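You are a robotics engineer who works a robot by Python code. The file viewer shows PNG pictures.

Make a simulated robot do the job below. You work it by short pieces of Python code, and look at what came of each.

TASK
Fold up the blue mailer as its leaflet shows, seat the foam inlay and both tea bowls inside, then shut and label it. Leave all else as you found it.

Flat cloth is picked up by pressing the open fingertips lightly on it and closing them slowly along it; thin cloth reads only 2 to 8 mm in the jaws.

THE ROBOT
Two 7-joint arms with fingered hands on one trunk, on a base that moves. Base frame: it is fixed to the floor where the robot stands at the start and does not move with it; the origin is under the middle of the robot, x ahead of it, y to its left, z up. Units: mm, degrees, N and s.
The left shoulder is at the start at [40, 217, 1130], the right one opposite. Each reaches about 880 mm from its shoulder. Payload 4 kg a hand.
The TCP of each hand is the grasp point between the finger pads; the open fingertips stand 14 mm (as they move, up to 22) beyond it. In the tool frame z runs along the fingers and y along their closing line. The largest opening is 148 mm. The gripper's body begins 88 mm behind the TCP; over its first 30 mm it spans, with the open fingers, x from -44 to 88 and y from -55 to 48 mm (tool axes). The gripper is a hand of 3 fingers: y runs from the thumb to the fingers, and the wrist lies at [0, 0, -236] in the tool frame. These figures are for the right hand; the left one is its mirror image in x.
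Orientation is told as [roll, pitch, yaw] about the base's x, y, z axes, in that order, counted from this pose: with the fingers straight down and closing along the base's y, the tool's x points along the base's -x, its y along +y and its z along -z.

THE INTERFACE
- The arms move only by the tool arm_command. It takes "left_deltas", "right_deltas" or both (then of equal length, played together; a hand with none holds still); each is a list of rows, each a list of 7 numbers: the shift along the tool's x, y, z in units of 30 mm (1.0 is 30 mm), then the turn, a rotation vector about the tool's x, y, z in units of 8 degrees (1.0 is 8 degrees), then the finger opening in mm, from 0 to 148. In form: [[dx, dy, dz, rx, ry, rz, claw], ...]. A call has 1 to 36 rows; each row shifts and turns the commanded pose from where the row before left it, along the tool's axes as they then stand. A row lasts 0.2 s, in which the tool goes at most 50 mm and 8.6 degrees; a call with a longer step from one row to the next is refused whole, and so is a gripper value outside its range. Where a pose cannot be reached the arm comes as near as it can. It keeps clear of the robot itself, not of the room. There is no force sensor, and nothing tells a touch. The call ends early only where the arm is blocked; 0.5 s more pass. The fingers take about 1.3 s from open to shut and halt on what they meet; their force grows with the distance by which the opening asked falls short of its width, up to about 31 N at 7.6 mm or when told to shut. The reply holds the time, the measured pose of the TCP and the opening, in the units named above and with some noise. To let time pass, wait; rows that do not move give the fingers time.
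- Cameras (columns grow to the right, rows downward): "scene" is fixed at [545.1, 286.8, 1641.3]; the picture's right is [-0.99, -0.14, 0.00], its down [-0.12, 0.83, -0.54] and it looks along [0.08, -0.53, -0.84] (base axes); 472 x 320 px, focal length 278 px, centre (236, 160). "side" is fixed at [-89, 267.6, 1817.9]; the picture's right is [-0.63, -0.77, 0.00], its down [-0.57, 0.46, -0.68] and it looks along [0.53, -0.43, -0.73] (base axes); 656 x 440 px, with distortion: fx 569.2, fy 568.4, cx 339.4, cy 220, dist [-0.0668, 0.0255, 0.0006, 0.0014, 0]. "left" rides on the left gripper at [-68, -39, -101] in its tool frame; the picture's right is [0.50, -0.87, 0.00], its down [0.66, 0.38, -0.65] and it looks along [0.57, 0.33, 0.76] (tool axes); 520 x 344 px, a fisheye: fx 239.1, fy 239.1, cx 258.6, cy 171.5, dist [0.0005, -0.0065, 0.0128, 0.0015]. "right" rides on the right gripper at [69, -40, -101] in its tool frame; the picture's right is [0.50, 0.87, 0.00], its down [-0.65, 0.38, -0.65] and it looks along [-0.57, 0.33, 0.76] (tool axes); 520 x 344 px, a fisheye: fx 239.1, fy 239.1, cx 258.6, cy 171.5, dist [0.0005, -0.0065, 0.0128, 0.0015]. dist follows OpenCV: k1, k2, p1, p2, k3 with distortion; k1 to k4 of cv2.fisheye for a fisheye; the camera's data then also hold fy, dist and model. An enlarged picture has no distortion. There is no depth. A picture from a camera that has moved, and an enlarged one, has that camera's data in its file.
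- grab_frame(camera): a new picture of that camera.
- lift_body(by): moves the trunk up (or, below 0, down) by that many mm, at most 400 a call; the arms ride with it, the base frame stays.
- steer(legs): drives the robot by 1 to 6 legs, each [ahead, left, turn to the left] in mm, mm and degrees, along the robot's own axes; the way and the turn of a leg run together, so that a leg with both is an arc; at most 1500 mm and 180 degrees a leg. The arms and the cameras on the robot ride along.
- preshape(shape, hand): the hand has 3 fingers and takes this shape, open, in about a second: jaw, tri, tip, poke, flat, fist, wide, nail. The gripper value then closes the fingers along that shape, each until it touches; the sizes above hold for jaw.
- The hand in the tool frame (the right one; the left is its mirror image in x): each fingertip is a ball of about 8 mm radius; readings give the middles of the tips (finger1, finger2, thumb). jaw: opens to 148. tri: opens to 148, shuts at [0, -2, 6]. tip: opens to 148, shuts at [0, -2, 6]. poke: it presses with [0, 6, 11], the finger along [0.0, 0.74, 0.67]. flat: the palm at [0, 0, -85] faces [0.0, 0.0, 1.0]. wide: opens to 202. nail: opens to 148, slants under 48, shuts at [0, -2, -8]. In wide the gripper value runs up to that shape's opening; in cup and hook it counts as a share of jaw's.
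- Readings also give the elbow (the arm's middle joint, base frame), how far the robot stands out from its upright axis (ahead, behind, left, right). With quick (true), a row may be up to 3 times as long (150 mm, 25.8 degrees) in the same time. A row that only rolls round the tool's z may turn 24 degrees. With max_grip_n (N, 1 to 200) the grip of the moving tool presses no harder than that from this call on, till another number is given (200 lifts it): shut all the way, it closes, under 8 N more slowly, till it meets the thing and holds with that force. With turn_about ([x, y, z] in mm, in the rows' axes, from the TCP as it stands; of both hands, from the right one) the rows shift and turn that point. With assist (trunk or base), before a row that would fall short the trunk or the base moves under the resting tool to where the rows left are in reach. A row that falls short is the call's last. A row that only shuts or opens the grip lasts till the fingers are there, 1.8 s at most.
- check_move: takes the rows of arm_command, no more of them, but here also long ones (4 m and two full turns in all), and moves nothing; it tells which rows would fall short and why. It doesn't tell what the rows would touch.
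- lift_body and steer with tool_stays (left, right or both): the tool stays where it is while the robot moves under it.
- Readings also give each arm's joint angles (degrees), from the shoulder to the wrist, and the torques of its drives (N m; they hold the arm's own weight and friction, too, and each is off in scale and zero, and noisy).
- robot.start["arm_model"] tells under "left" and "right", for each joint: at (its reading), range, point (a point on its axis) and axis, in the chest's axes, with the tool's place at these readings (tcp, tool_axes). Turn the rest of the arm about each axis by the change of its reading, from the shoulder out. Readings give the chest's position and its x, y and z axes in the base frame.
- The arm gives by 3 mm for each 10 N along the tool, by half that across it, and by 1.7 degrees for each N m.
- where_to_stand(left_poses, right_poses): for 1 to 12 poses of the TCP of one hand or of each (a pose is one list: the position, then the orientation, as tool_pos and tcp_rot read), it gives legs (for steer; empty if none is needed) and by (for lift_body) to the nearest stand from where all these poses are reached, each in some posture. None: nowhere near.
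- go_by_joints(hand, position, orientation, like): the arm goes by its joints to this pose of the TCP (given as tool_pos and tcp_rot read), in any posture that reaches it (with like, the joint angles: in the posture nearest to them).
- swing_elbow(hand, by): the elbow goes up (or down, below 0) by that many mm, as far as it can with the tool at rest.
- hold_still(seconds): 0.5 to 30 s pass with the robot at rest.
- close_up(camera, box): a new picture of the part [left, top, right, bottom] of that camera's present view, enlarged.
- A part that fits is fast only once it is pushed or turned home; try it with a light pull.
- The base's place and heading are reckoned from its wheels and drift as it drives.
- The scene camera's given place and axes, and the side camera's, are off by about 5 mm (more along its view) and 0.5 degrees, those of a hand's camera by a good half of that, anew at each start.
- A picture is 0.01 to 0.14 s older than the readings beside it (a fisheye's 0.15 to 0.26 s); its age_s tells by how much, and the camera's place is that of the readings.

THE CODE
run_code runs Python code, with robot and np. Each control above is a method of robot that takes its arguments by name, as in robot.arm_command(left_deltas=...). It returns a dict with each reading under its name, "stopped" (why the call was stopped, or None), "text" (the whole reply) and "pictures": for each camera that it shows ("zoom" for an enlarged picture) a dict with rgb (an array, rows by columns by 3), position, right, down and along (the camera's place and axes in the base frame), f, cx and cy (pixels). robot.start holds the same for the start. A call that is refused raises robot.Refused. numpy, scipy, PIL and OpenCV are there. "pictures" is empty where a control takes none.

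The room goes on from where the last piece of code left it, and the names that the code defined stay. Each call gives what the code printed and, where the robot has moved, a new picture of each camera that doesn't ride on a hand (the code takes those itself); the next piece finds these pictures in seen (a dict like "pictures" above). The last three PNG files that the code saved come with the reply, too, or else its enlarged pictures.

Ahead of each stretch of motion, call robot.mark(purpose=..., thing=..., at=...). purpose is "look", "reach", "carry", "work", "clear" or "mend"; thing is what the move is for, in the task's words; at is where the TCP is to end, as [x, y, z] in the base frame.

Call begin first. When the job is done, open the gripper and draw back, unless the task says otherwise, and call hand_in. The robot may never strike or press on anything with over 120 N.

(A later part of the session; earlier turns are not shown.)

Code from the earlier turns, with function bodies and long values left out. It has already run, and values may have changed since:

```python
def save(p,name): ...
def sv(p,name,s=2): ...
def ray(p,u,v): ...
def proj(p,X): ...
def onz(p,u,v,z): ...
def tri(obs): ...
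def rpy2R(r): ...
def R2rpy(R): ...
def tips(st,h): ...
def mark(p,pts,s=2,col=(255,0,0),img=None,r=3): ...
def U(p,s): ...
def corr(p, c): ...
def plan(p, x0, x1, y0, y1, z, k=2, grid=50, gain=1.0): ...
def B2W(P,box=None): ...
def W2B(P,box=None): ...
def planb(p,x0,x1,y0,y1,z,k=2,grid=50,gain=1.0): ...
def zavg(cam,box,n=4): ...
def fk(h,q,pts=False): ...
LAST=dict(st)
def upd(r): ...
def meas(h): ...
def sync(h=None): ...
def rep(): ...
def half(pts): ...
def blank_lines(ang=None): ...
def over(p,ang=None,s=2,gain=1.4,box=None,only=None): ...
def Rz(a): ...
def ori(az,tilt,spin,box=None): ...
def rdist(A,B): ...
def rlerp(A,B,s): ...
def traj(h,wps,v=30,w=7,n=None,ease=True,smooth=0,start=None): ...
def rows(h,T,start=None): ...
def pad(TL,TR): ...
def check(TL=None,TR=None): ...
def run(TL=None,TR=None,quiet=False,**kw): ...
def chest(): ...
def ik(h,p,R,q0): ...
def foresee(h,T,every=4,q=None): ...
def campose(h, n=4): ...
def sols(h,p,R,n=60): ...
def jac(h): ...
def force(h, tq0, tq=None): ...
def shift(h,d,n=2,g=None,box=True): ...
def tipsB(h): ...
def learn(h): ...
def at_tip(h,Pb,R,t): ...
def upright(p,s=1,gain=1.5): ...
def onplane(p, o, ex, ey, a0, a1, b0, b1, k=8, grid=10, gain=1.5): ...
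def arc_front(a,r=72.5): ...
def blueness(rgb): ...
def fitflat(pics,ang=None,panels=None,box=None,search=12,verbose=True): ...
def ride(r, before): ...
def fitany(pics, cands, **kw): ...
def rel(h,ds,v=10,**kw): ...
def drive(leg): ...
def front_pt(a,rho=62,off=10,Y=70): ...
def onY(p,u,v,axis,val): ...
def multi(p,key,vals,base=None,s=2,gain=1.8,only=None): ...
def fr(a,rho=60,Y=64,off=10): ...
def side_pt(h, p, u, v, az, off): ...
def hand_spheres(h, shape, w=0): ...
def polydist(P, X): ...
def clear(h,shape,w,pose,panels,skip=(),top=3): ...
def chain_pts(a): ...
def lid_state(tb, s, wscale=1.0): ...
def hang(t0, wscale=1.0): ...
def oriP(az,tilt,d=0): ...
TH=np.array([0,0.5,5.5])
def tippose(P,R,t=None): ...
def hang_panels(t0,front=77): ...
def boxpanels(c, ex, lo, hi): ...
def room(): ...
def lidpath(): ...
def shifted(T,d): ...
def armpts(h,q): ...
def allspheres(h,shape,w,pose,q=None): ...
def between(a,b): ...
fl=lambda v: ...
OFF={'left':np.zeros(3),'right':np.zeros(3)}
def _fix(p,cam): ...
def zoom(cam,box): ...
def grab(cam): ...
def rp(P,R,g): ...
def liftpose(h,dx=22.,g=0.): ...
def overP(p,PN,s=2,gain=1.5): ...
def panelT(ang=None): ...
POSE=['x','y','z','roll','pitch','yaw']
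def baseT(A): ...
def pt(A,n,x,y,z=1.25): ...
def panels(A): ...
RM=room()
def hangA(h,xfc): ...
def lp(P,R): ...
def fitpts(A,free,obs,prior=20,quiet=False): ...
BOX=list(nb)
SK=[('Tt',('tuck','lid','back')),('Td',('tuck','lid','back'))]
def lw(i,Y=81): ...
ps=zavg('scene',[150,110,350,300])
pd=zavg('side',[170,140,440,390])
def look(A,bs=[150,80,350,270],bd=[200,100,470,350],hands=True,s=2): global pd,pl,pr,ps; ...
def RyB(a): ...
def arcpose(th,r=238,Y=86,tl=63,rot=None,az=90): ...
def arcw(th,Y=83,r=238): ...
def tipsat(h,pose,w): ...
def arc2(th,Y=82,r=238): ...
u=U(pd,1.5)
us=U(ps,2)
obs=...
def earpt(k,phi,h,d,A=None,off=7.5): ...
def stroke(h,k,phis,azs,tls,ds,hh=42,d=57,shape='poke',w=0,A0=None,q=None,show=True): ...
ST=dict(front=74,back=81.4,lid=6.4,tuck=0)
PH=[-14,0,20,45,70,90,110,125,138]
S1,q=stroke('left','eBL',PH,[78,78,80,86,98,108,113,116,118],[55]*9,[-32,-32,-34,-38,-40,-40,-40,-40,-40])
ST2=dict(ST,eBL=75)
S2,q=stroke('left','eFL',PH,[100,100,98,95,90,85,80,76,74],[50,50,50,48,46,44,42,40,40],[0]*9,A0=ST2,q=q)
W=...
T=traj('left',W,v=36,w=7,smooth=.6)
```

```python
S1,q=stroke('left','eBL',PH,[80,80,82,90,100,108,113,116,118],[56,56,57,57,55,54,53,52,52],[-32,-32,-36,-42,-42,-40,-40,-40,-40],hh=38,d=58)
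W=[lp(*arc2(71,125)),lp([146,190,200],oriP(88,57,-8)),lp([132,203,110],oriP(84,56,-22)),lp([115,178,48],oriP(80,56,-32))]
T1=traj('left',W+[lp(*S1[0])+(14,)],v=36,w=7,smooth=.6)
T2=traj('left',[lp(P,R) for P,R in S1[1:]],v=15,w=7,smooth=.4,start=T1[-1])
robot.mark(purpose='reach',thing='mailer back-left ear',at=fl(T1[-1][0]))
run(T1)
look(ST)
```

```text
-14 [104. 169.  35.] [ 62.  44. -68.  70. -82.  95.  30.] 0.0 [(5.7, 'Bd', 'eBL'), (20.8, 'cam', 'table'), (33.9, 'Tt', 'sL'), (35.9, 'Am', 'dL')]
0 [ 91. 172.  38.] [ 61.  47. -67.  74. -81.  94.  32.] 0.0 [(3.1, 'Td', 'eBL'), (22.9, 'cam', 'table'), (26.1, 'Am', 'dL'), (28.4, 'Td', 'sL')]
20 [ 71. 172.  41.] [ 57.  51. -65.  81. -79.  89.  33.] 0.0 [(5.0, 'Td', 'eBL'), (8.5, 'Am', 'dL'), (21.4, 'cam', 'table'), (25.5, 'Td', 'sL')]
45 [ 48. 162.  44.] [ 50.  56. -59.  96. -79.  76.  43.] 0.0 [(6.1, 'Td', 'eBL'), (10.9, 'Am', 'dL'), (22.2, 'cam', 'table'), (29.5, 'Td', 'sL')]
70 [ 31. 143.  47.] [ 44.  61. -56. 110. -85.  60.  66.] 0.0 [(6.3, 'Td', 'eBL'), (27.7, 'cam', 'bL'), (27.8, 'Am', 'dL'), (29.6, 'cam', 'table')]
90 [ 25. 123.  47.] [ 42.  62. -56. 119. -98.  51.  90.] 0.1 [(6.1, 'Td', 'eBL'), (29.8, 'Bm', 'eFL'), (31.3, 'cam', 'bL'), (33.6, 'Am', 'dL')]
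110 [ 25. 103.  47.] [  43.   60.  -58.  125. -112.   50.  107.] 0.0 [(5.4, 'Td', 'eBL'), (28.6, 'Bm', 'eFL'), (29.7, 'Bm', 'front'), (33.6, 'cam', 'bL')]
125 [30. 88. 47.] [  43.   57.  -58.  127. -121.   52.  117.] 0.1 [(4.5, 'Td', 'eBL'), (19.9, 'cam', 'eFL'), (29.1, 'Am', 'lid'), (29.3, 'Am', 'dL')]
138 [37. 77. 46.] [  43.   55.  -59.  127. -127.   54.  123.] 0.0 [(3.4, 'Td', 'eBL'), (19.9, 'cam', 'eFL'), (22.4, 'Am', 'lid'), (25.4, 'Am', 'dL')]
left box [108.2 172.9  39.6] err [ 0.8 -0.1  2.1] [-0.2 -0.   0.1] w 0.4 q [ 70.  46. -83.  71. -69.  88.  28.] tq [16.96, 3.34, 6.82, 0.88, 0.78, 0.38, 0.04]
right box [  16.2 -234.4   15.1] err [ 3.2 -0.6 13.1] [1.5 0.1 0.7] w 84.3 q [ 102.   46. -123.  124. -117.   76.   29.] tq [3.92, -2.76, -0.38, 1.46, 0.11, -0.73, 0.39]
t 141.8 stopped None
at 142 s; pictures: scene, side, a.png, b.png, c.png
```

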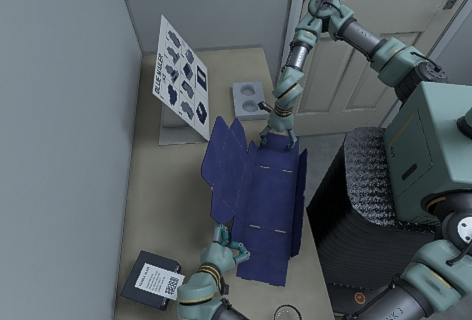

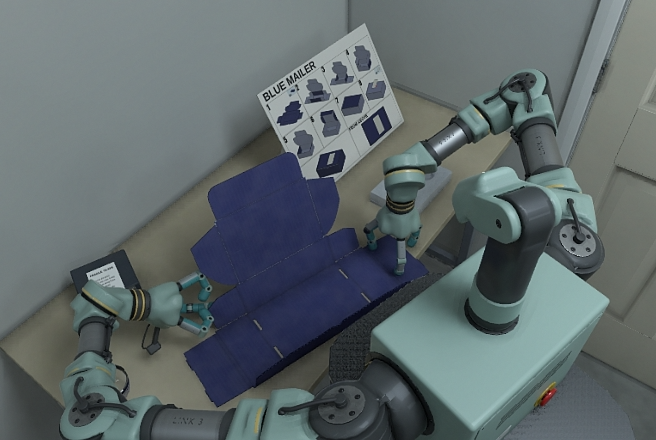

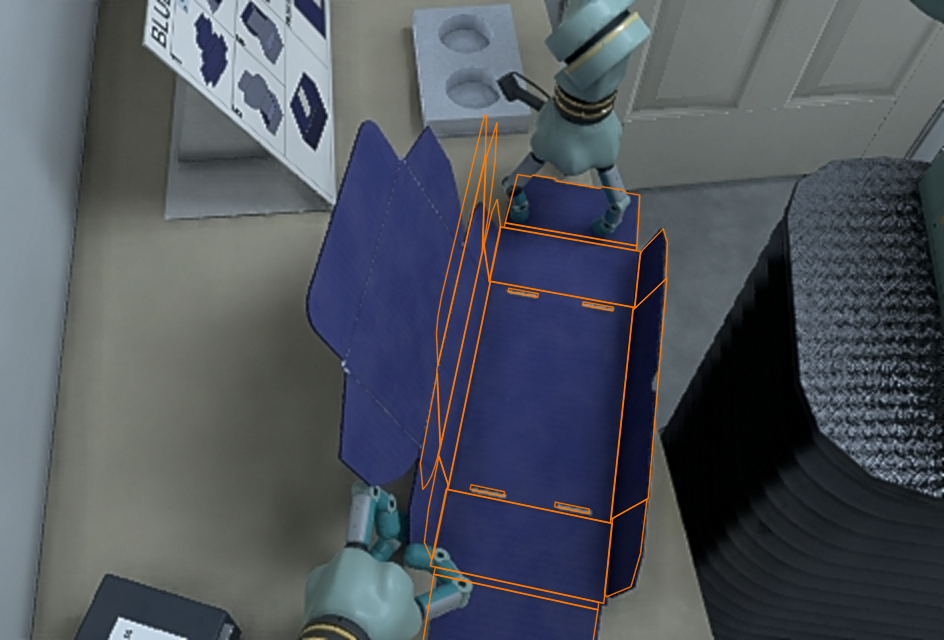

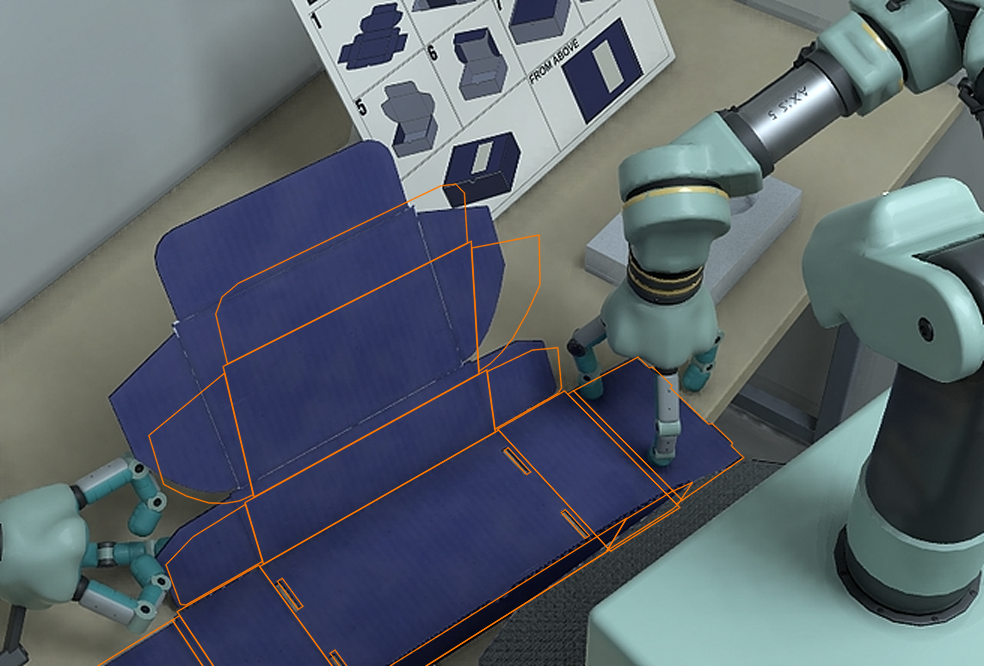

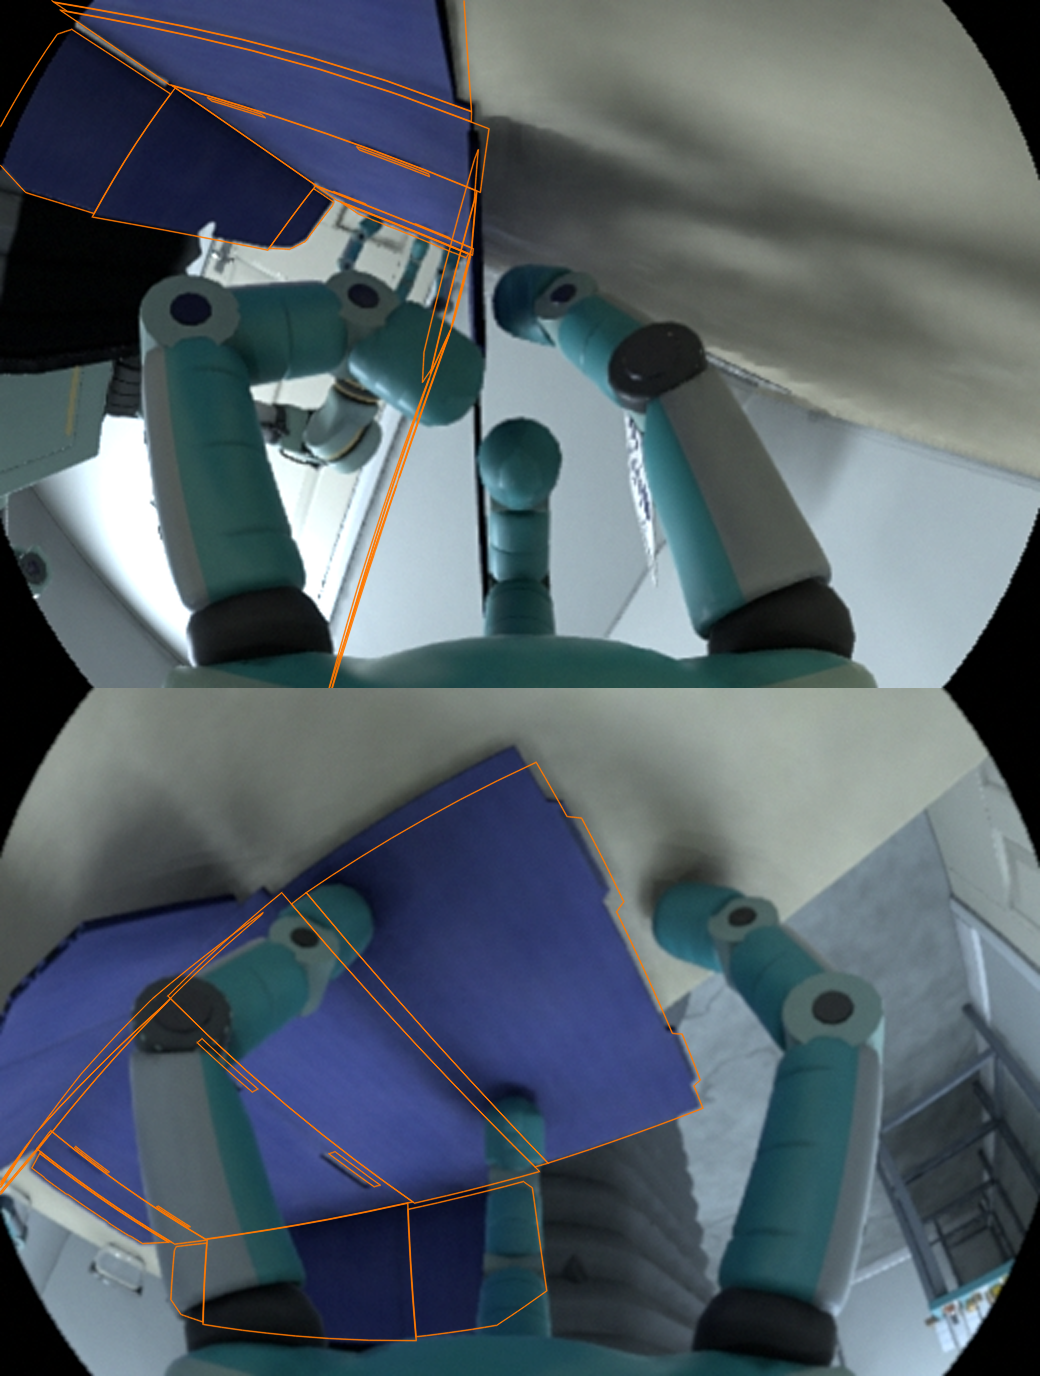

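```python
u=U(pd,1.5); us=U(ps,2)
obs=[(('eBR',131,-187),u(544,342)),(('dR',269,-170.5),u(490,207)),(('dL',269,170.5),u(109,398)),(('lid',298,106.5),u(174,324)),(('lid',298,-106.5),u(412,205)),(('lid',149.5,106.5),u(234,493)),(('lid',149.5,-106.5),u(466,362)),(('eFR',-131,-187),us(664,229)),(('eFL',-131,187),us(636,590)),(('dR',269,-170.5),us(430,125)),(('dL',269,170.5),us(339,458))]
A=fitpts(dict(front=77,back=65,lid=0,tuck=0),['front','back','lid'],obs)
old=pd['rgb'].astype(float)
look(A,hands=False); print(np.abs(pd['rgb']-old).mean(), LAST['t'])
```

```text
{'front': 70.0, 'back': 64.5, 'lid': 1.8} res mm [2.6 2.1 4.4 3.3 4.2 9.3 1.6 2.2 2.6 2.2 3.4]
0.42390294257672306 141.8
at 142 s; pictures: a.png, b.png
```

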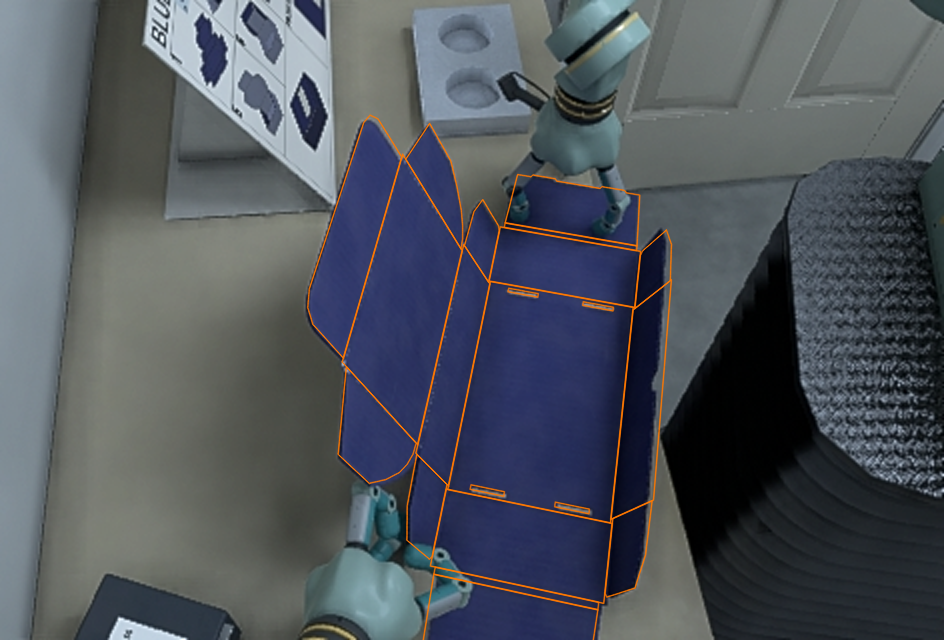

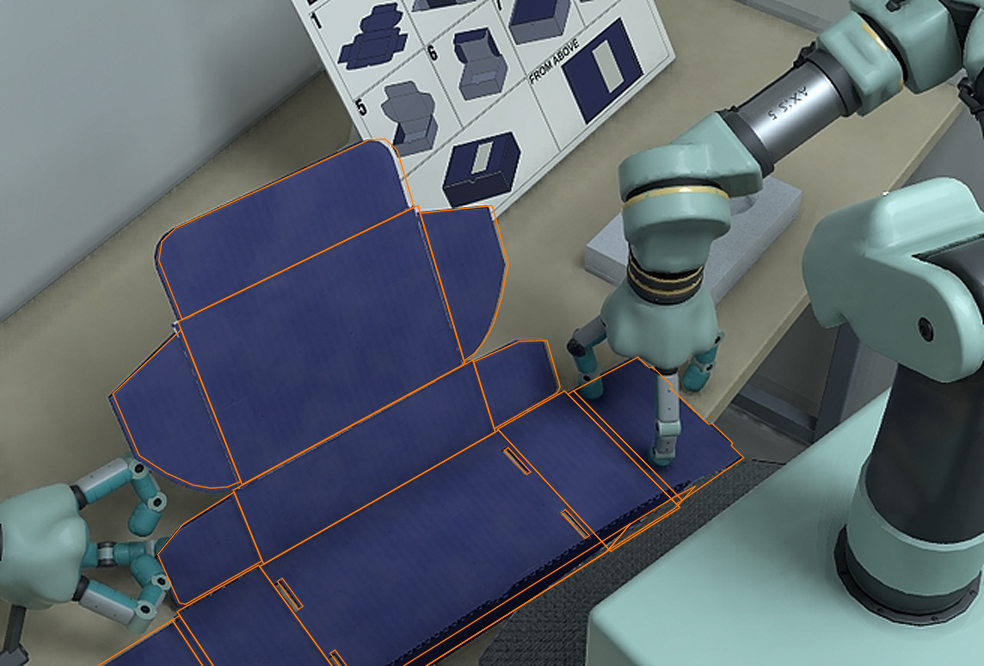

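```python
ST=dict(front=75,back=64.5,lid=1.5,tuck=0)
def stroke(h,k,phis,walls,azs,tls,ds,hh=42,d=57,shape='poke',w=0,A0=None,q=None,show=True,t=None,off=7.5,skip=('Tt',)):
    out=[]; q=np.array(LAST[h+'_joint angles']) if q is None else q
    for phi,wl,az,tl,dd in zip(phis,walls,azs,tls,ds):
        A=dict(A0 or ST); A['front' if k[1]=='F' else 'back']=wl
        P,A=earpt(k,phi,hh,d,A,off); R=oriP(az,tl,dd); pose=tippose(P,R,t); out.append((P,R))
        if phi<0: A[k]=0
        q,e,el=ik(h,pose[0],R,q)
        if show: print(phi,P.round(0),q.round(0),round(e,1),clear(h,shape,w,pose,panels(A),[(s,(k,)) for s in skip],3),clear(h,shape,w,pose,RM,(),2)[-1:])
    return out,q
S1,q=stroke('left','eBL',[0,20,45,70,90,110,123,134],[74,75,72,68,65,62,61,60],[80,82,88,94,98,102,104,106],[56,56,55,54,52,50,48,48],[-32,-34,-36,-34,-30,-26,-22,-20],hh=36,d=57)
ST2=dict(ST,eBL=72)
S2,q=stroke('left','eFL',[-14,0,20,45,70,90,110,125,138],[75,82,83,81,78,75,72,71,70],[100,100,98,95,90,85,80,76,74],[46,46,46,45,44,42,40,38,38],[0]*9,A0=ST2,q=q,hh=40,d=57)
```

```text
0 [ 95. 172.  33.] [ 69.  47. -83.  72. -69.  87.  28.] 0.1 [(3.2, 'Td', 'eBL'), (13.9, 'Am', 'dL'), (18.8, 'cam', 'table')] [(48.2, 'cam', 'bowl0_1')]
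20 [ 75. 171.  39.] [ 67.  52. -82.  81. -68.  82.  33.] 0.0 [(3.7, 'Am', 'dL'), (5.0, 'Td', 'eBL'), (23.2, 'cam', 'table')] [(48.0, 'cam', 'bowl0_1')]
45 [ 55. 161.  46.] [ 65.  57. -80.  93. -68.  70.  45.] 0.0 [(6.1, 'Td', 'eBL'), (20.8, 'Am', 'dL'), (31.3, 'Td', 'sL')] [(55.7, 'cam', 'bowl1_0')]
70 [ 43. 142.  54.] [ 65.  60. -80. 104. -71.  58.  62.] 0.0 [(6.3, 'Td', 'eBL'), (38.9, 'Td', 'sL'), (40.6, 'Am', 'dL')] [(43.4, 'cam', 'bowl1_0')]
90 [ 40. 123.  58.] [ 68.  60. -84. 110. -77.  51.  81.] 0.0 [(6.0, 'Td', 'eBL'), (43.5, 'Td', 'sL'), (46.0, 'Td', 'table')] [(58.7, 'cam', 'bowl1_0')]
110 [ 43. 103.  60.] [ 72.  59. -88. 115. -85.  45. 101.] 0.0 [(5.2, 'Td', 'eBL'), (43.4, 'Td', 'back'), (45.4, 'Td', 'sL')] [(85.4, 'cam', 'bowl1_0')]
123 [48. 91. 58.] [ 74.  57. -90. 116. -92.  44. 115.] 0.1 [(4.5, 'Td', 'eBL'), (40.2, 'Td', 'back'), (41.7, 'Am', 'lid')] [(105.0, 'cam', 'bowl1_0')]
134 [54. 81. 56.] [ 74.  55. -91. 117. -97.  42. 124.] 0.0 [(3.7, 'Td', 'eBL'), (35.8, 'Td', 'back'), (36.2, 'Am', 'lid')] [(118.5, 'cam', 'bowl1_0')]
-14 [-108.  168.   34.] [ 66.  81. -95. 136. -92.  41. 124.] 0.0 [(3.1, 'Ad', 'eFL'), (22.6, 'Td', 'table'), (34.7, 'Td', 'sL')] [(42.6, 'body', 'bowl1_0')]
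0 [-91. 172.  40.] [ 68.  80. -94. 133. -89.  43. 122.] 0.0 [(-0.0, 'Td', 'eFL'), (28.1, 'Td', 'table'), (29.4, 'Td', 'sL')] [(42.6, 'body', 'bowl1_0')]
20 [-70. 171.  42.] [ 69.  77. -92. 129. -85.  46. 117.] 0.0 [(2.3, 'Td', 'eFL'), (28.3, 'Td', 'aL'), (28.4, 'Td', 'sL')] [(45.0, 'body', 'bowl1_0')]
45 [-49. 161.  46.] [ 72.  72. -92. 125. -85.  51. 115.] 0.0 [(4.6, 'Td', 'eFL'), (32.5, 'Td', 'sL'), (33.1, 'Td', 'aL')] [(56.1, 'cam', 'bowl1_0')]
70 [-35. 142.  51.] [ 74.  66. -91. 122. -85.  56. 112.] 0.0 [(5.9, 'Td', 'eFL'), (25.5, 'Am', 'eBL'), (33.2, 'Bd', 'front')] [(68.3, 'cam', 'bowl1_0')]
90 [-32. 123.  55.] [ 76.  62. -92. 121. -86.  60. 112.] 0.0 [(6.3, 'Td', 'eFL'), (22.7, 'Am', 'eBL'), (28.9, 'Bd', 'front')] [(84.9, 'cam', 'bowl1_0')]
110 [-35. 103.  57.] [ 79.  57. -93. 121. -88.  63. 112.] 0.0 [(6.2, 'Td', 'eFL'), (27.4, 'Bd', 'front'), (39.3, 'Am', 'eBL')] [(102.2, 'cam', 'bowl1_0')]
125 [-41.  89.  56.] [ 80.  54. -94. 121. -90.  65. 112.] 0.0 [(5.8, 'Td', 'eFL'), (24.4, 'Bd', 'front'), (43.9, 'Tm', 'eBL')] [(114.4, 'cam', 'bowl1_0')]
138 [-48.  78.  54.] [ 80.  52. -94. 122. -91.  65. 113.] 0.0 [(5.1, 'Td', 'eFL'), (19.3, 'Bd', 'front'), (42.6, 'Td', 'base')] [(121.4, 'cam', 'bowl1_0')]
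at 142 s; pictures: none, as the robot has not moved
```

```python
S1,q=stroke('left','eBL',[0,20,45,70,90,110,123,134],[73,74,72,68,65,62,61,60],[80,82,88,94,98,102,104,106],[57,58,56,54,52,50,48,48],[-32,-34,-36,-34,-30,-26,-22,-20],hh=35,d=59,show=False)
T=traj('left',[lp(P,R) for P,R in S1],v=15,w=7,smooth=.4); print(len(T),check(T))
robot.mark(purpose='work',thing='mailer back-left ear',at=fl(T[-1][0]))
run(T)
look(dict(ST,back=60,eBL=134))
```

```text
12 every row is in reach
left fingertips at the last pose, as now bent (base frame): [[507.0, -18.0, 886.0], [539.0, -18.0, 894.0], [531.0, -39.0, 857.0]]
left box [53.8 84.8 59.6] err [1.1 1.1 1.1] [ 0.2 -0.2  0.2] w 0.4 q [ 74.  56. -90. 118. -98.  43. 125.] tq [13.46, 1.6, 6.79, 1.46, 0.22, -0.3, -0.02]
right box [  16.4 -234.3   14.9] err [ 3.4 -0.5 12.9] [1.4 0.3 0.7] w 84.0 q [ 102.   46. -122.  124. -117.   76.   28.] tq [3.82, -2.58, -0.42, 1.28, -0.07, -0.62, 0.44]
t 144.7 stopped None
at 145 s; pictures: scene, side, a.png, b.png, c.png
```

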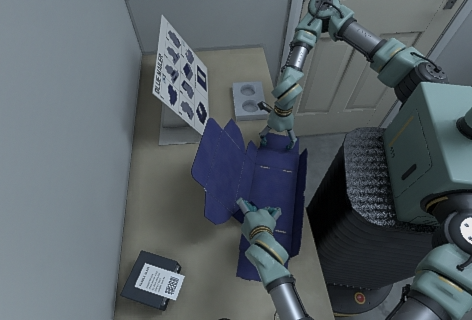

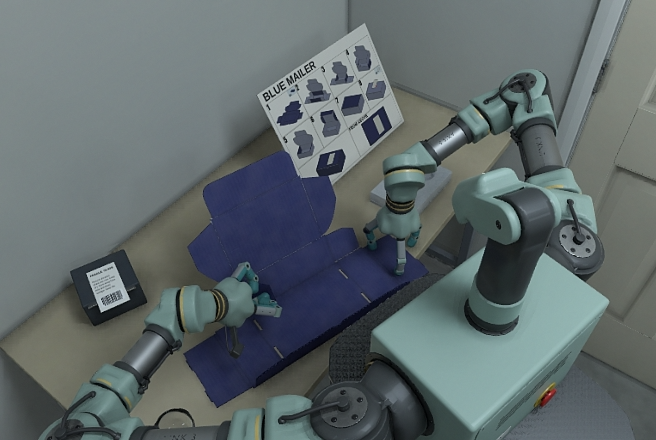

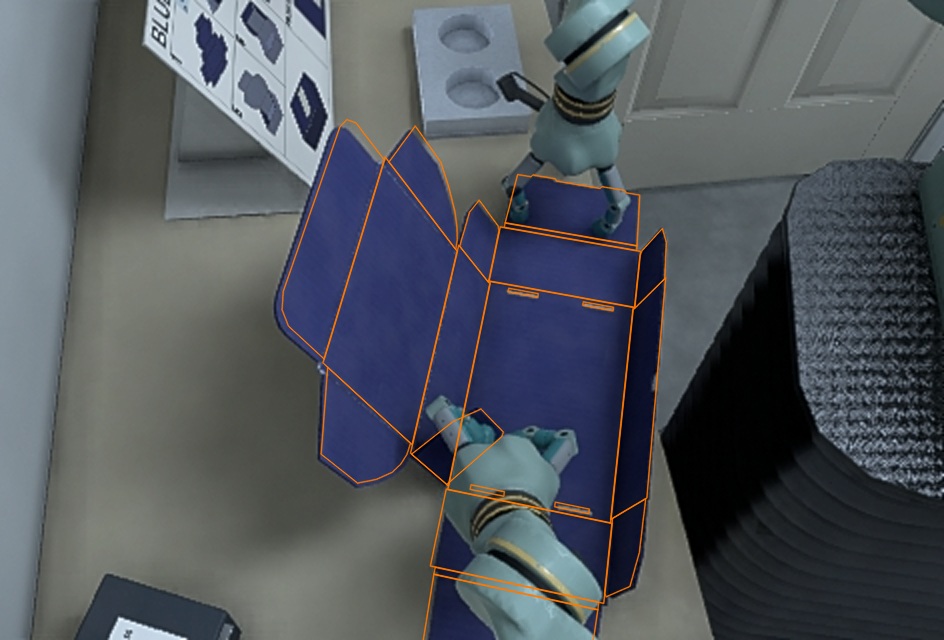

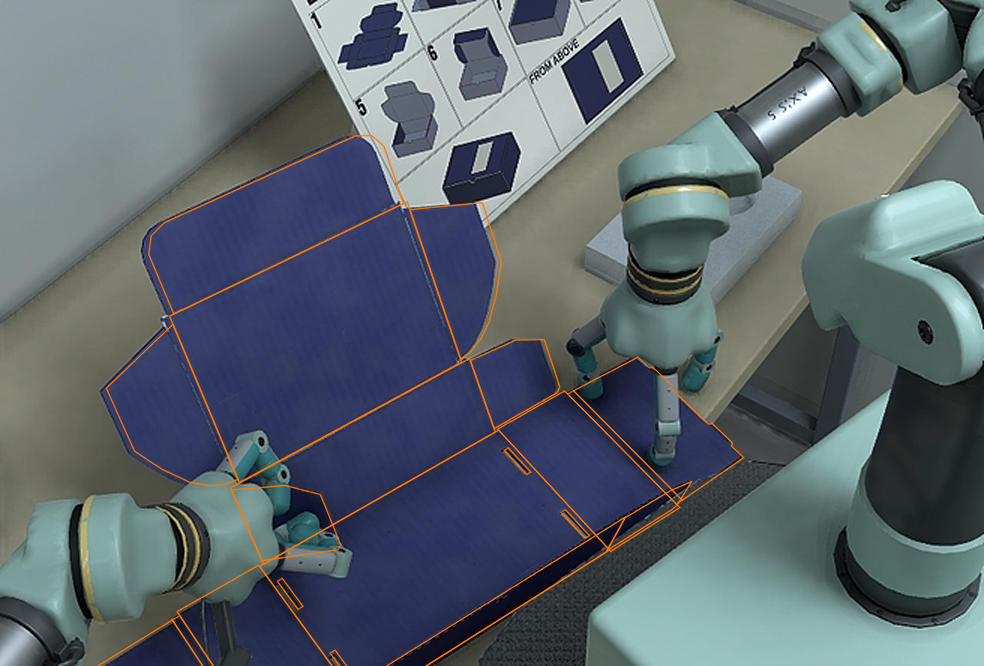

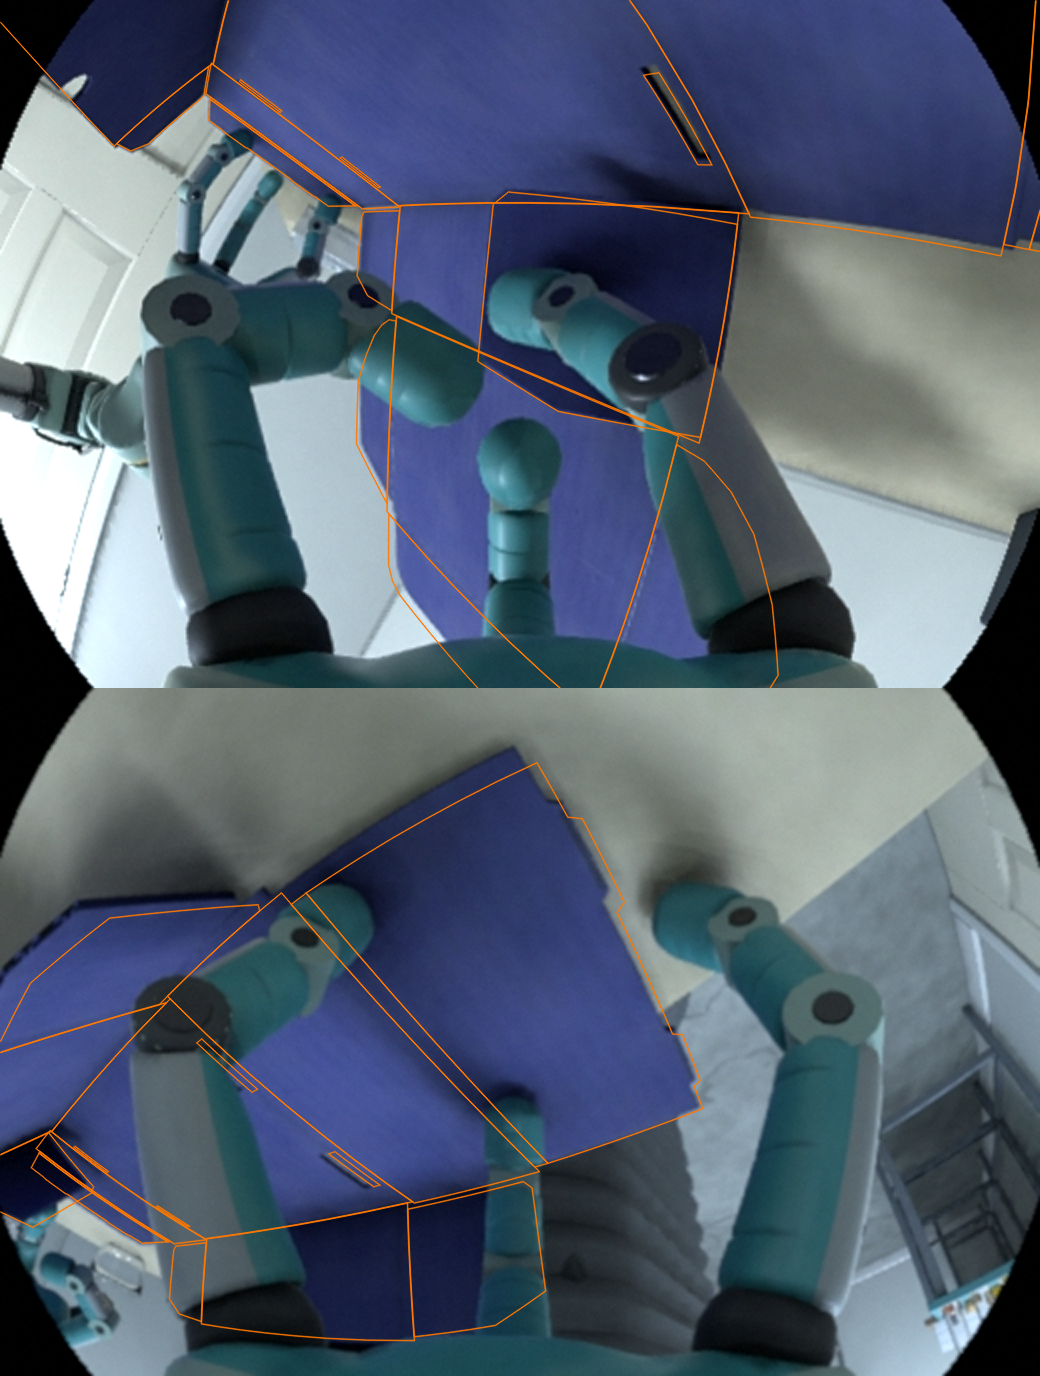

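```python
W=[lp([39,118,58],oriP(104,48,-16)),lp([22,160,56],oriP(102,47,-11)),lp([-35,201,50],oriP(100,45,-4)),lp([-90,204,42],oriP(100,44,0)),lp([-109,192,38],oriP(100,45,0))+(20,),lp([-107,171,36],S2[0][1])+(14,)]
T=traj('left',W,v=30,w=7,smooth=.6); print(len(T),check(T))
for p,R,g in T: print(W2B(p+R@TH).round(0),clear('left','poke',0,(p+OFF['left'],R),panels(ST2),[('Tt',('eBL',))],2),clear('left','poke',0,(p,R),RM,(),2))
```

```text
12 every row is in reach
left fingertips at the last pose, as now bent (base frame): [[359.0, 81.0, 872.0], [391.0, 85.0, 871.0], [378.0, 61.0, 839.0]]
[51. 89. 56.] [(-8.6, 'Tm', 'eBL'), (31.3, 'Am', 'dL')] [(44.1, 'Td', 'table'), (111.3, 'cam', 'bowl1_0')]
[ 44. 109.  57.] [(-10.0, 'Td', 'eBL'), (35.8, 'Am', 'dL')] [(45.0, 'Td', 'table'), (93.0, 'cam', 'bowl1_0')]
[ 34. 136.  56.] [(-2.2, 'Td', 'eBL'), (41.9, 'Am', 'dL')] [(44.7, 'Td', 'table'), (70.5, 'cam', 'bowl1_0')]
[ 20. 160.  55.] [(21.7, 'Td', 'eBL'), (41.5, 'Td', 'sL')] [(43.3, 'Td', 'table'), (52.4, 'cam', 'bowl1_0')]
[ -2. 178.  53.] [(39.4, 'Td', 'bL'), (39.5, 'Td', 'aL')] [(41.2, 'Td', 'table'), (41.7, 'cam', 'bowl1_0')]
[-25. 194.  50.] [(31.2, 'Bd', 'eFL'), (37.1, 'Td', 'bL')] [(35.1, 'cam', 'bowl1_0'), (35.1, 'cam', 'bowl1_1')]
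[-51. 202.  47.] [(24.0, 'Bd', 'eFL'), (33.9, 'Td', 'bL')] [(31.2, 'Tp', 'bowl1_0'), (31.2, 'Tp', 'bowl1_1')]
[-79. 203.  43.] [(8.4, 'Tt', 'eFL'), (31.7, 'Td', 'bL')] [(27.6, 'Tp', 'bowl1_0'), (27.6, 'Tp', 'bowl1_1')]
[-99. 197.  39.] [(7.8, 'Tt', 'eFL'), (28.8, 'Td', 'table')] [(27.7, 'Tp', 'bowl1_0'), (27.7, 'Tp', 'bowl1_1')]
[-106.  185.   37.] [(12.1, 'Tt', 'eFL'), (26.2, 'Td', 'table')] [(25.5, 'Td', 'table'), (33.0, 'body', 'bowl1_0')]
[-106.  175.   36.] [(8.7, 'Ad', 'eFL'), (25.0, 'Td', 'table')] [(24.4, 'Td', 'table'), (37.9, 'body', 'bowl1_0')]
[-105.  171.   35.] [(6.4, 'Ad', 'eFL'), (24.5, 'Td', 'table')] [(23.8, 'Td', 'table'), (40.6, 'body', 'bowl1_0')]
at 145 s; pictures: scene, side
```

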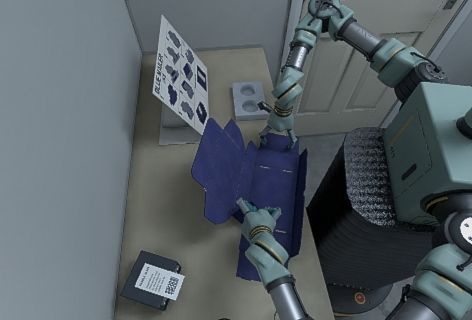

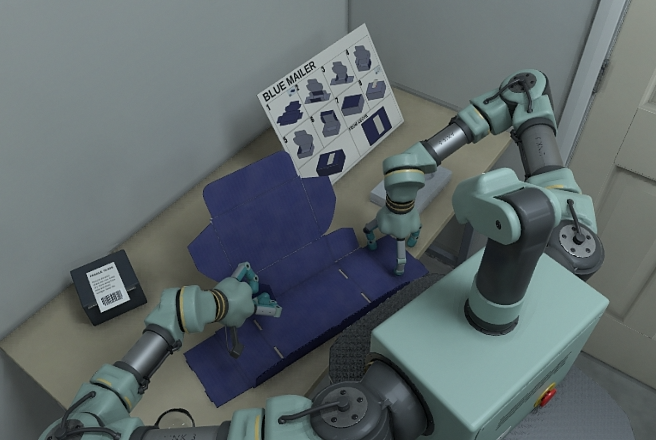

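```python
W=[lp([39,118,58],oriP(104,46,-16)),lp([22,160,58],oriP(102,42,-11)),lp([-35,203,56],oriP(100,37,-4)),lp([-90,208,48],oriP(100,37,0)),lp([-111,194,43],oriP(100,40,0))+(20,),lp([-109,171,39],oriP(100,44,0))+(14,)]
T=traj('left',W,v=30,w=7,smooth=.6); print(len(T),check(T))
print(min(clear('left','poke',0,(p,R),{k:v for k,v in RM.items() if 'bowl' in k},(),2)[-1] for p,R,g in T))
robot.mark(purpose='reach',thing='mailer front-left ear',at=fl(T[-1][0]))
run(T)
look(ST2)
```

```text
13 every row is in reach
left fingertips at the last pose, as now bent (base frame): [[358.0, 80.0, 875.0], [390.0, 84.0, 875.0], [376.0, 62.0, 842.0]]
(39.4, 'Tp', 'bowl1_0')
left box [-107.1  173.3   43. ] err [ 0.7 -1.5  1. ] [ 0.2 -0.2  0. ] w 0.4 q [ 69.  82. -95. 137. -95.  43. 127.] tq [6.85, 3.69, 5.15, 1.49, 0.26, -0.15, 0.04]
right box [  16.3 -234.1   15.1] err [ 3.3 -0.3 13.1] [1.3 0.1 0.5] w 84.0 q [ 102.   46. -123.  124. -118.   76.   29.] tq [3.67, -2.37, -0.38, 1.5, 0.09, -0.69, 0.41]
t 147.9 stopped None
at 148 s; pictures: scene, side, a.png, b.png, c.png
```

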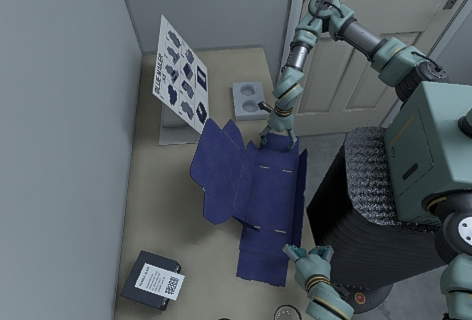

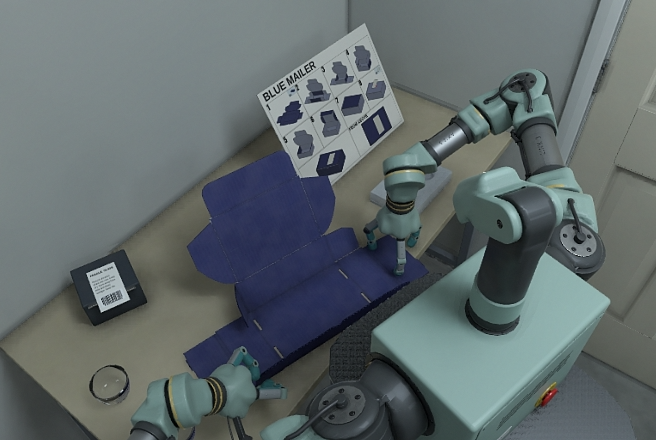

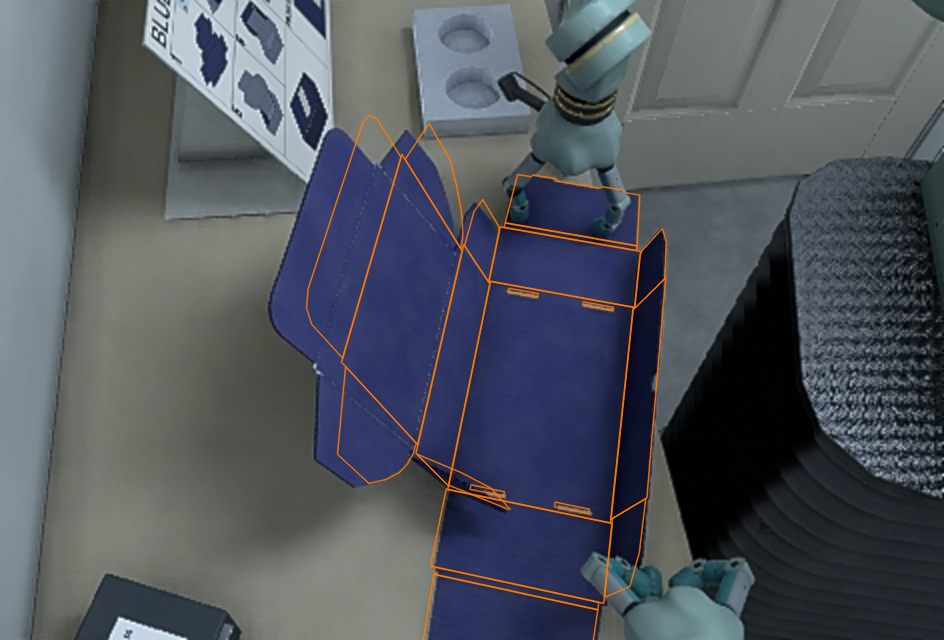

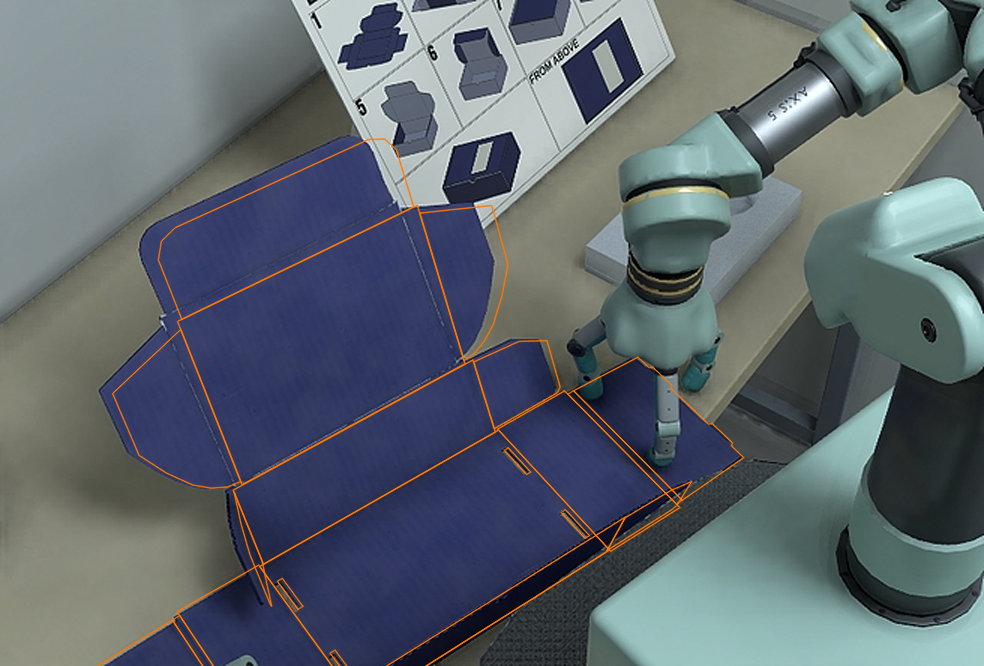

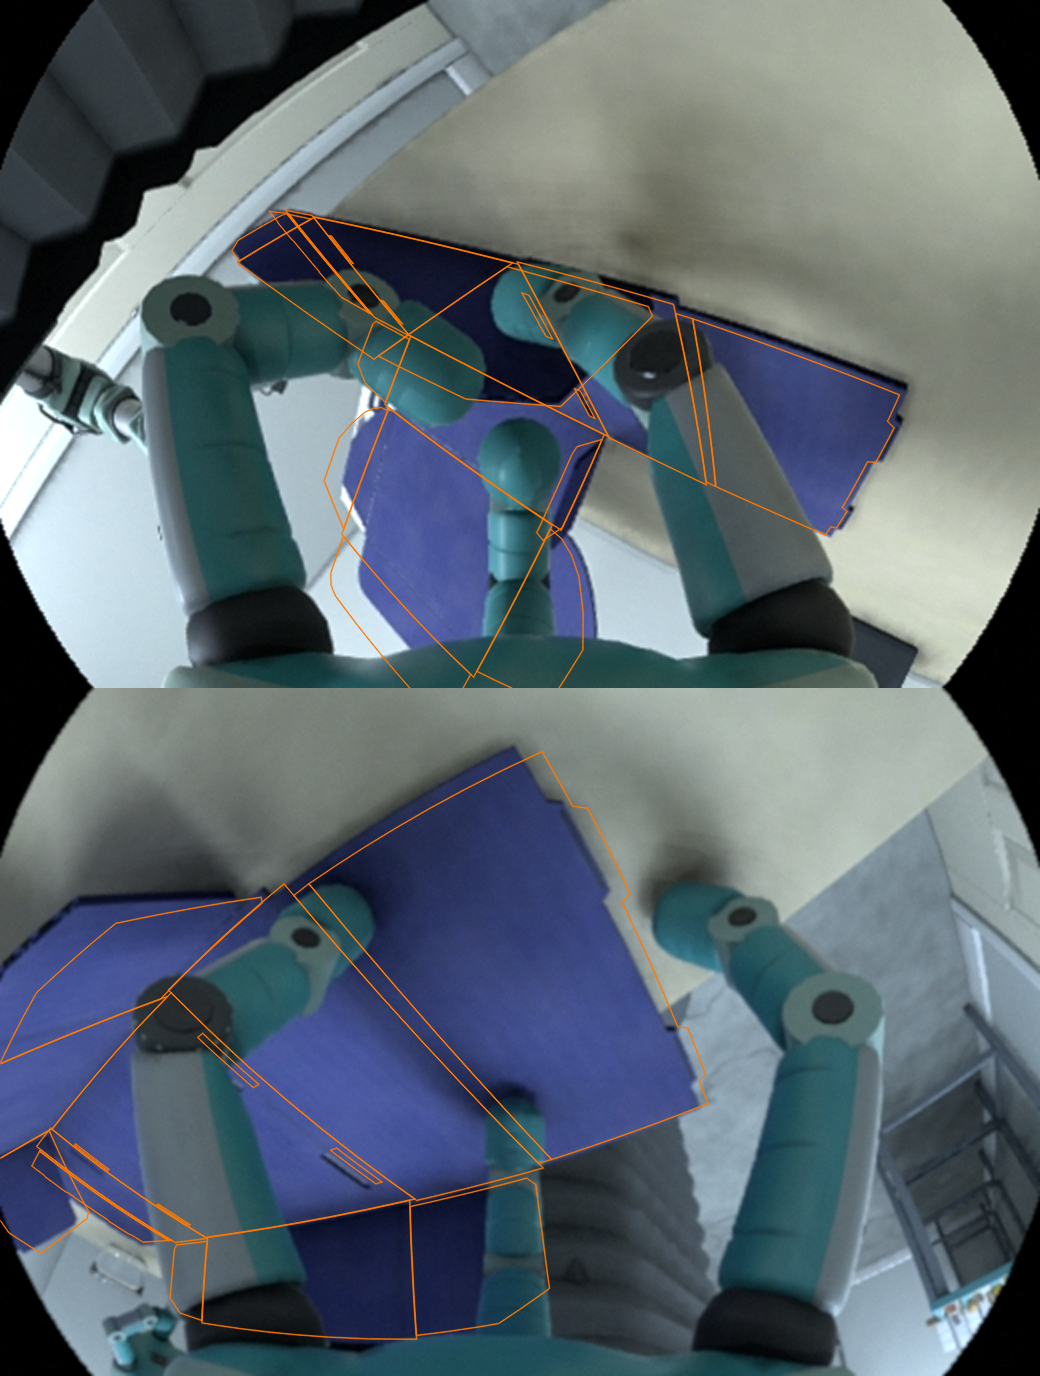

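```python
u=U(pd,1.5); us=U(ps,2)
obs=[(('dR',269,-170.5),u(476,204)),(('dL',269,170.5),u(100,391)),(('lid',298,106.5),u(161,319)),(('lid',298,-106.5),u(394,203)),(('lid',149.5,-106.5),u(459,360)),(('dR',269,-170.5),us(406,131)),(('dL',269,170.5),us(315,458)),(('lid',298,106.5),us(314,369)),(('bR',70.5,-268.5),us(517,176)),(('bR',-70.5,-268.5),us(639,195))]
A=fitpts(dict(front=75,back=58,lid=0,tuck=0),['back','lid','x','y','yaw'],obs)
p1=zavg('scene',[215,205,275,245]); p2=zavg('side',[270,315,330,355])
sv(np.vstack([multi(p1,'eBL',[50,60,70,80],{k:v for k,v in A.items() if k not in POSE},2,2.0,['eBL']),multi(p2,'eBL',[50,60,70,80],{k:v for k,v in A.items() if k not in POSE},1.44,2.0,['eBL'])[:,:944]]),'a.png',1)
```

```text
{'back': 59.0, 'lid': -1.9, 'x': -2.9, 'y': 1.7, 'yaw': 0.6} res mm [2.6 0.3 0.8 2.4 3.5 0.4 1.2 0.3 0.5 0.3]
at 148 s; pictures: a.png
```

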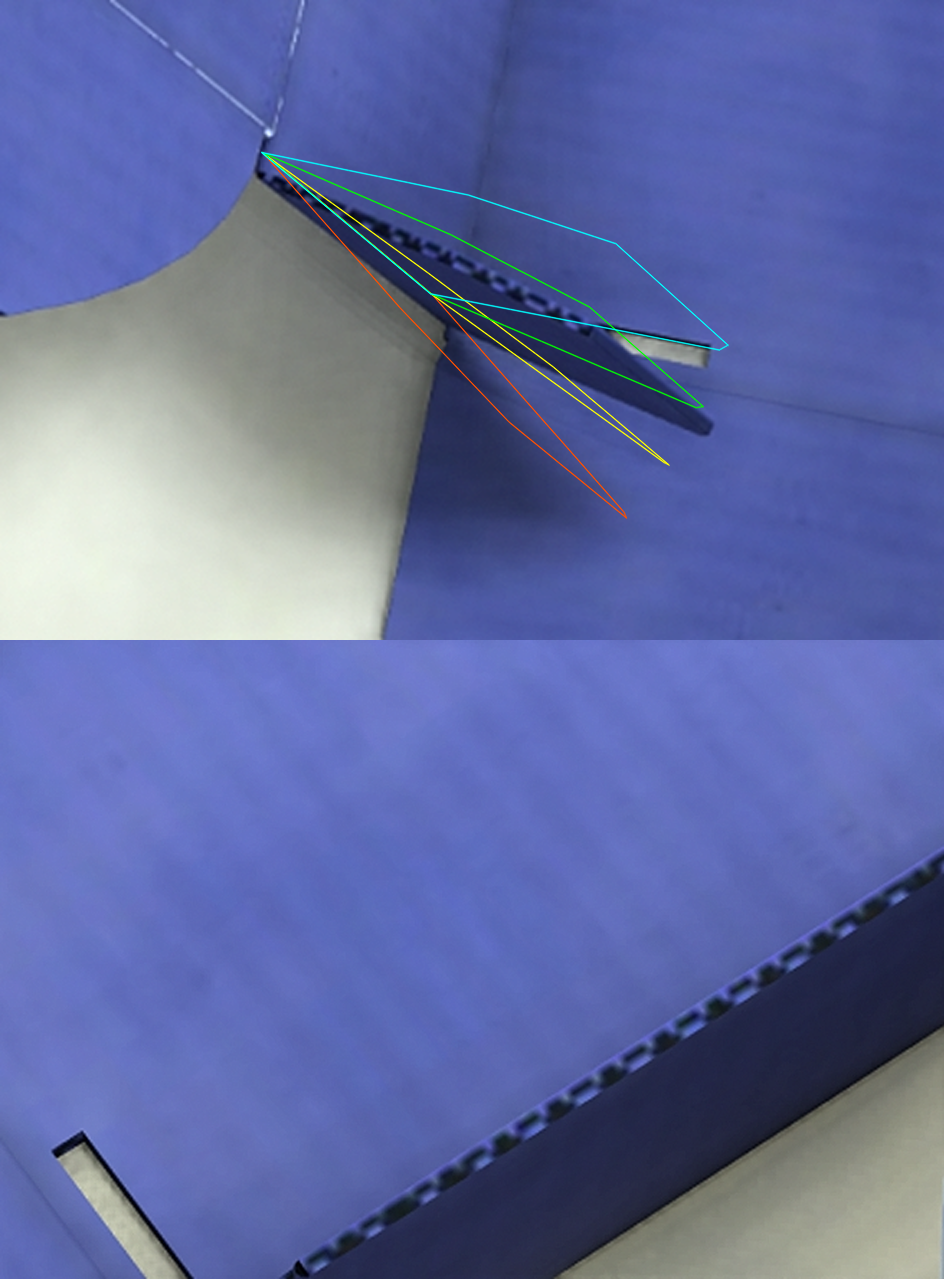

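```python
def apply(A):
    global BOX
    c=B2W([A.get('x',0),A.get('y',0),0]); BOX=[float(c[0]),float(c[1]),float(BOX[2]+A.get('yaw',0))]
    print('BOX',np.round(BOX,2)); return {k:v for k,v in A.items() if k not in('x','y','yaw')}
ST=apply(A); ST.update(eBL=70,front=75); RM=room()
S2,q=stroke('left','eFL',[0,20,45,70,90,110,125,136,145],[81,83,81,78,75,72,71,70,70],[100,98,95,90,85,80,76,74,72],[45,45,45,44,42,40,38,36,35],[0]*9,A0=ST,hh=40,d=57)
T=traj('left',[lp(P,R) for P,R in S2],v=15,w=7,smooth=.4); print(len(T),check(T))
robot.mark(purpose='work',thing='mailer front-left ear',at=fl(T[-1][0]))
run(T)
look(dict(ST,front=70,eFL=145))
```

```text
BOX [ 469.8 -113.7   -2.9]
0 [-91. 172.  39.] [ 69.  80. -95. 135. -91.  43. 125.] 0.0 [(-0.0, 'Td', 'eFL'), (28.3, 'Td', 'table'), (29.7, 'Td', 'sL')] [(41.0, 'body', 'bowl1_0')]
20 [-70. 171.  42.] [ 71.  77. -94. 130. -87.  46. 119.] 0.0 [(2.3, 'Td', 'eFL'), (28.7, 'Td', 'aL'), (28.8, 'Td', 'sL')] [(43.9, 'body', 'bowl1_0')]
45 [-49. 161.  46.] [ 72.  73. -93. 126. -85.  50. 116.] 0.0 [(4.6, 'Td', 'eFL'), (32.5, 'Td', 'sL'), (33.1, 'Td', 'aL')] [(52.5, 'cam', 'bowl1_0')]
70 [-35. 142.  51.] [ 74.  67. -92. 123. -85.  55. 113.] 0.0 [(5.9, 'Td', 'eFL'), (29.2, 'Am', 'eBL'), (33.2, 'Bd', 'front')] [(64.8, 'cam', 'bowl1_0')]
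90 [-32. 123.  55.] [ 77.  62. -93. 122. -87.  59. 113.] 0.0 [(6.3, 'Td', 'eFL'), (27.3, 'Am', 'eBL'), (28.9, 'Bd', 'front')] [(81.4, 'cam', 'bowl1_0')]
110 [-35. 103.  57.] [ 79.  58. -94. 122. -89.  62. 113.] 0.0 [(6.2, 'Td', 'eFL'), (27.4, 'Bd', 'front'), (43.1, 'Tm', 'eBL')] [(98.6, 'cam', 'bowl1_0')]
125 [-41.  89.  56.] [ 80.  54. -95. 122. -91.  64. 113.] 0.0 [(5.8, 'Td', 'eFL'), (24.4, 'Bd', 'front'), (44.4, 'Td', 'base')] [(110.8, 'cam', 'bowl1_0')]
136 [-47.  80.  55.] [ 82.  52. -96. 123. -93.  65. 116.] 0.0 [(5.3, 'Td', 'eFL'), (20.2, 'Bd', 'front'), (43.3, 'Td', 'base')] [(120.3, 'cam', 'bowl1_0')]
145 [-53.  73.  52.] [ 82.  51. -96. 124. -95.  66. 117.] 0.0 [(4.7, 'Td', 'eFL'), (15.3, 'Bd', 'front'), (41.4, 'Td', 'base')] [(125.5, 'cam', 'bowl1_0')]
13 every row is in reach
left fingertips at the last pose, as now bent (base frame): [[413.0, -20.0, 892.0], [443.0, -30.0, 891.0], [422.0, -38.0, 854.0]]
left box [-49.1  77.3  56.5] err [0.8 1.5 0.5] [-0.1  0.1 -0. ] w 0.4 q [ 85.  51. -99. 125. -93.  64. 117.] tq [13.47, -0.09, 6.3, 0.83, 0.52, 0.01, 0.01]
right box [  16.4 -235.9   14.6] err [ 3.1 -0.2 12.6] [1.3 0.1 0.4] w 84.1 q [ 102.   46. -123.  124. -118.   76.   29.] tq [4.5, -2.6, -0.62, 1.1, -0.22, -0.47, 0.37]
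t 151.1 stopped None
at 151 s; pictures: scene, side, a.png, b.png, c.png
```

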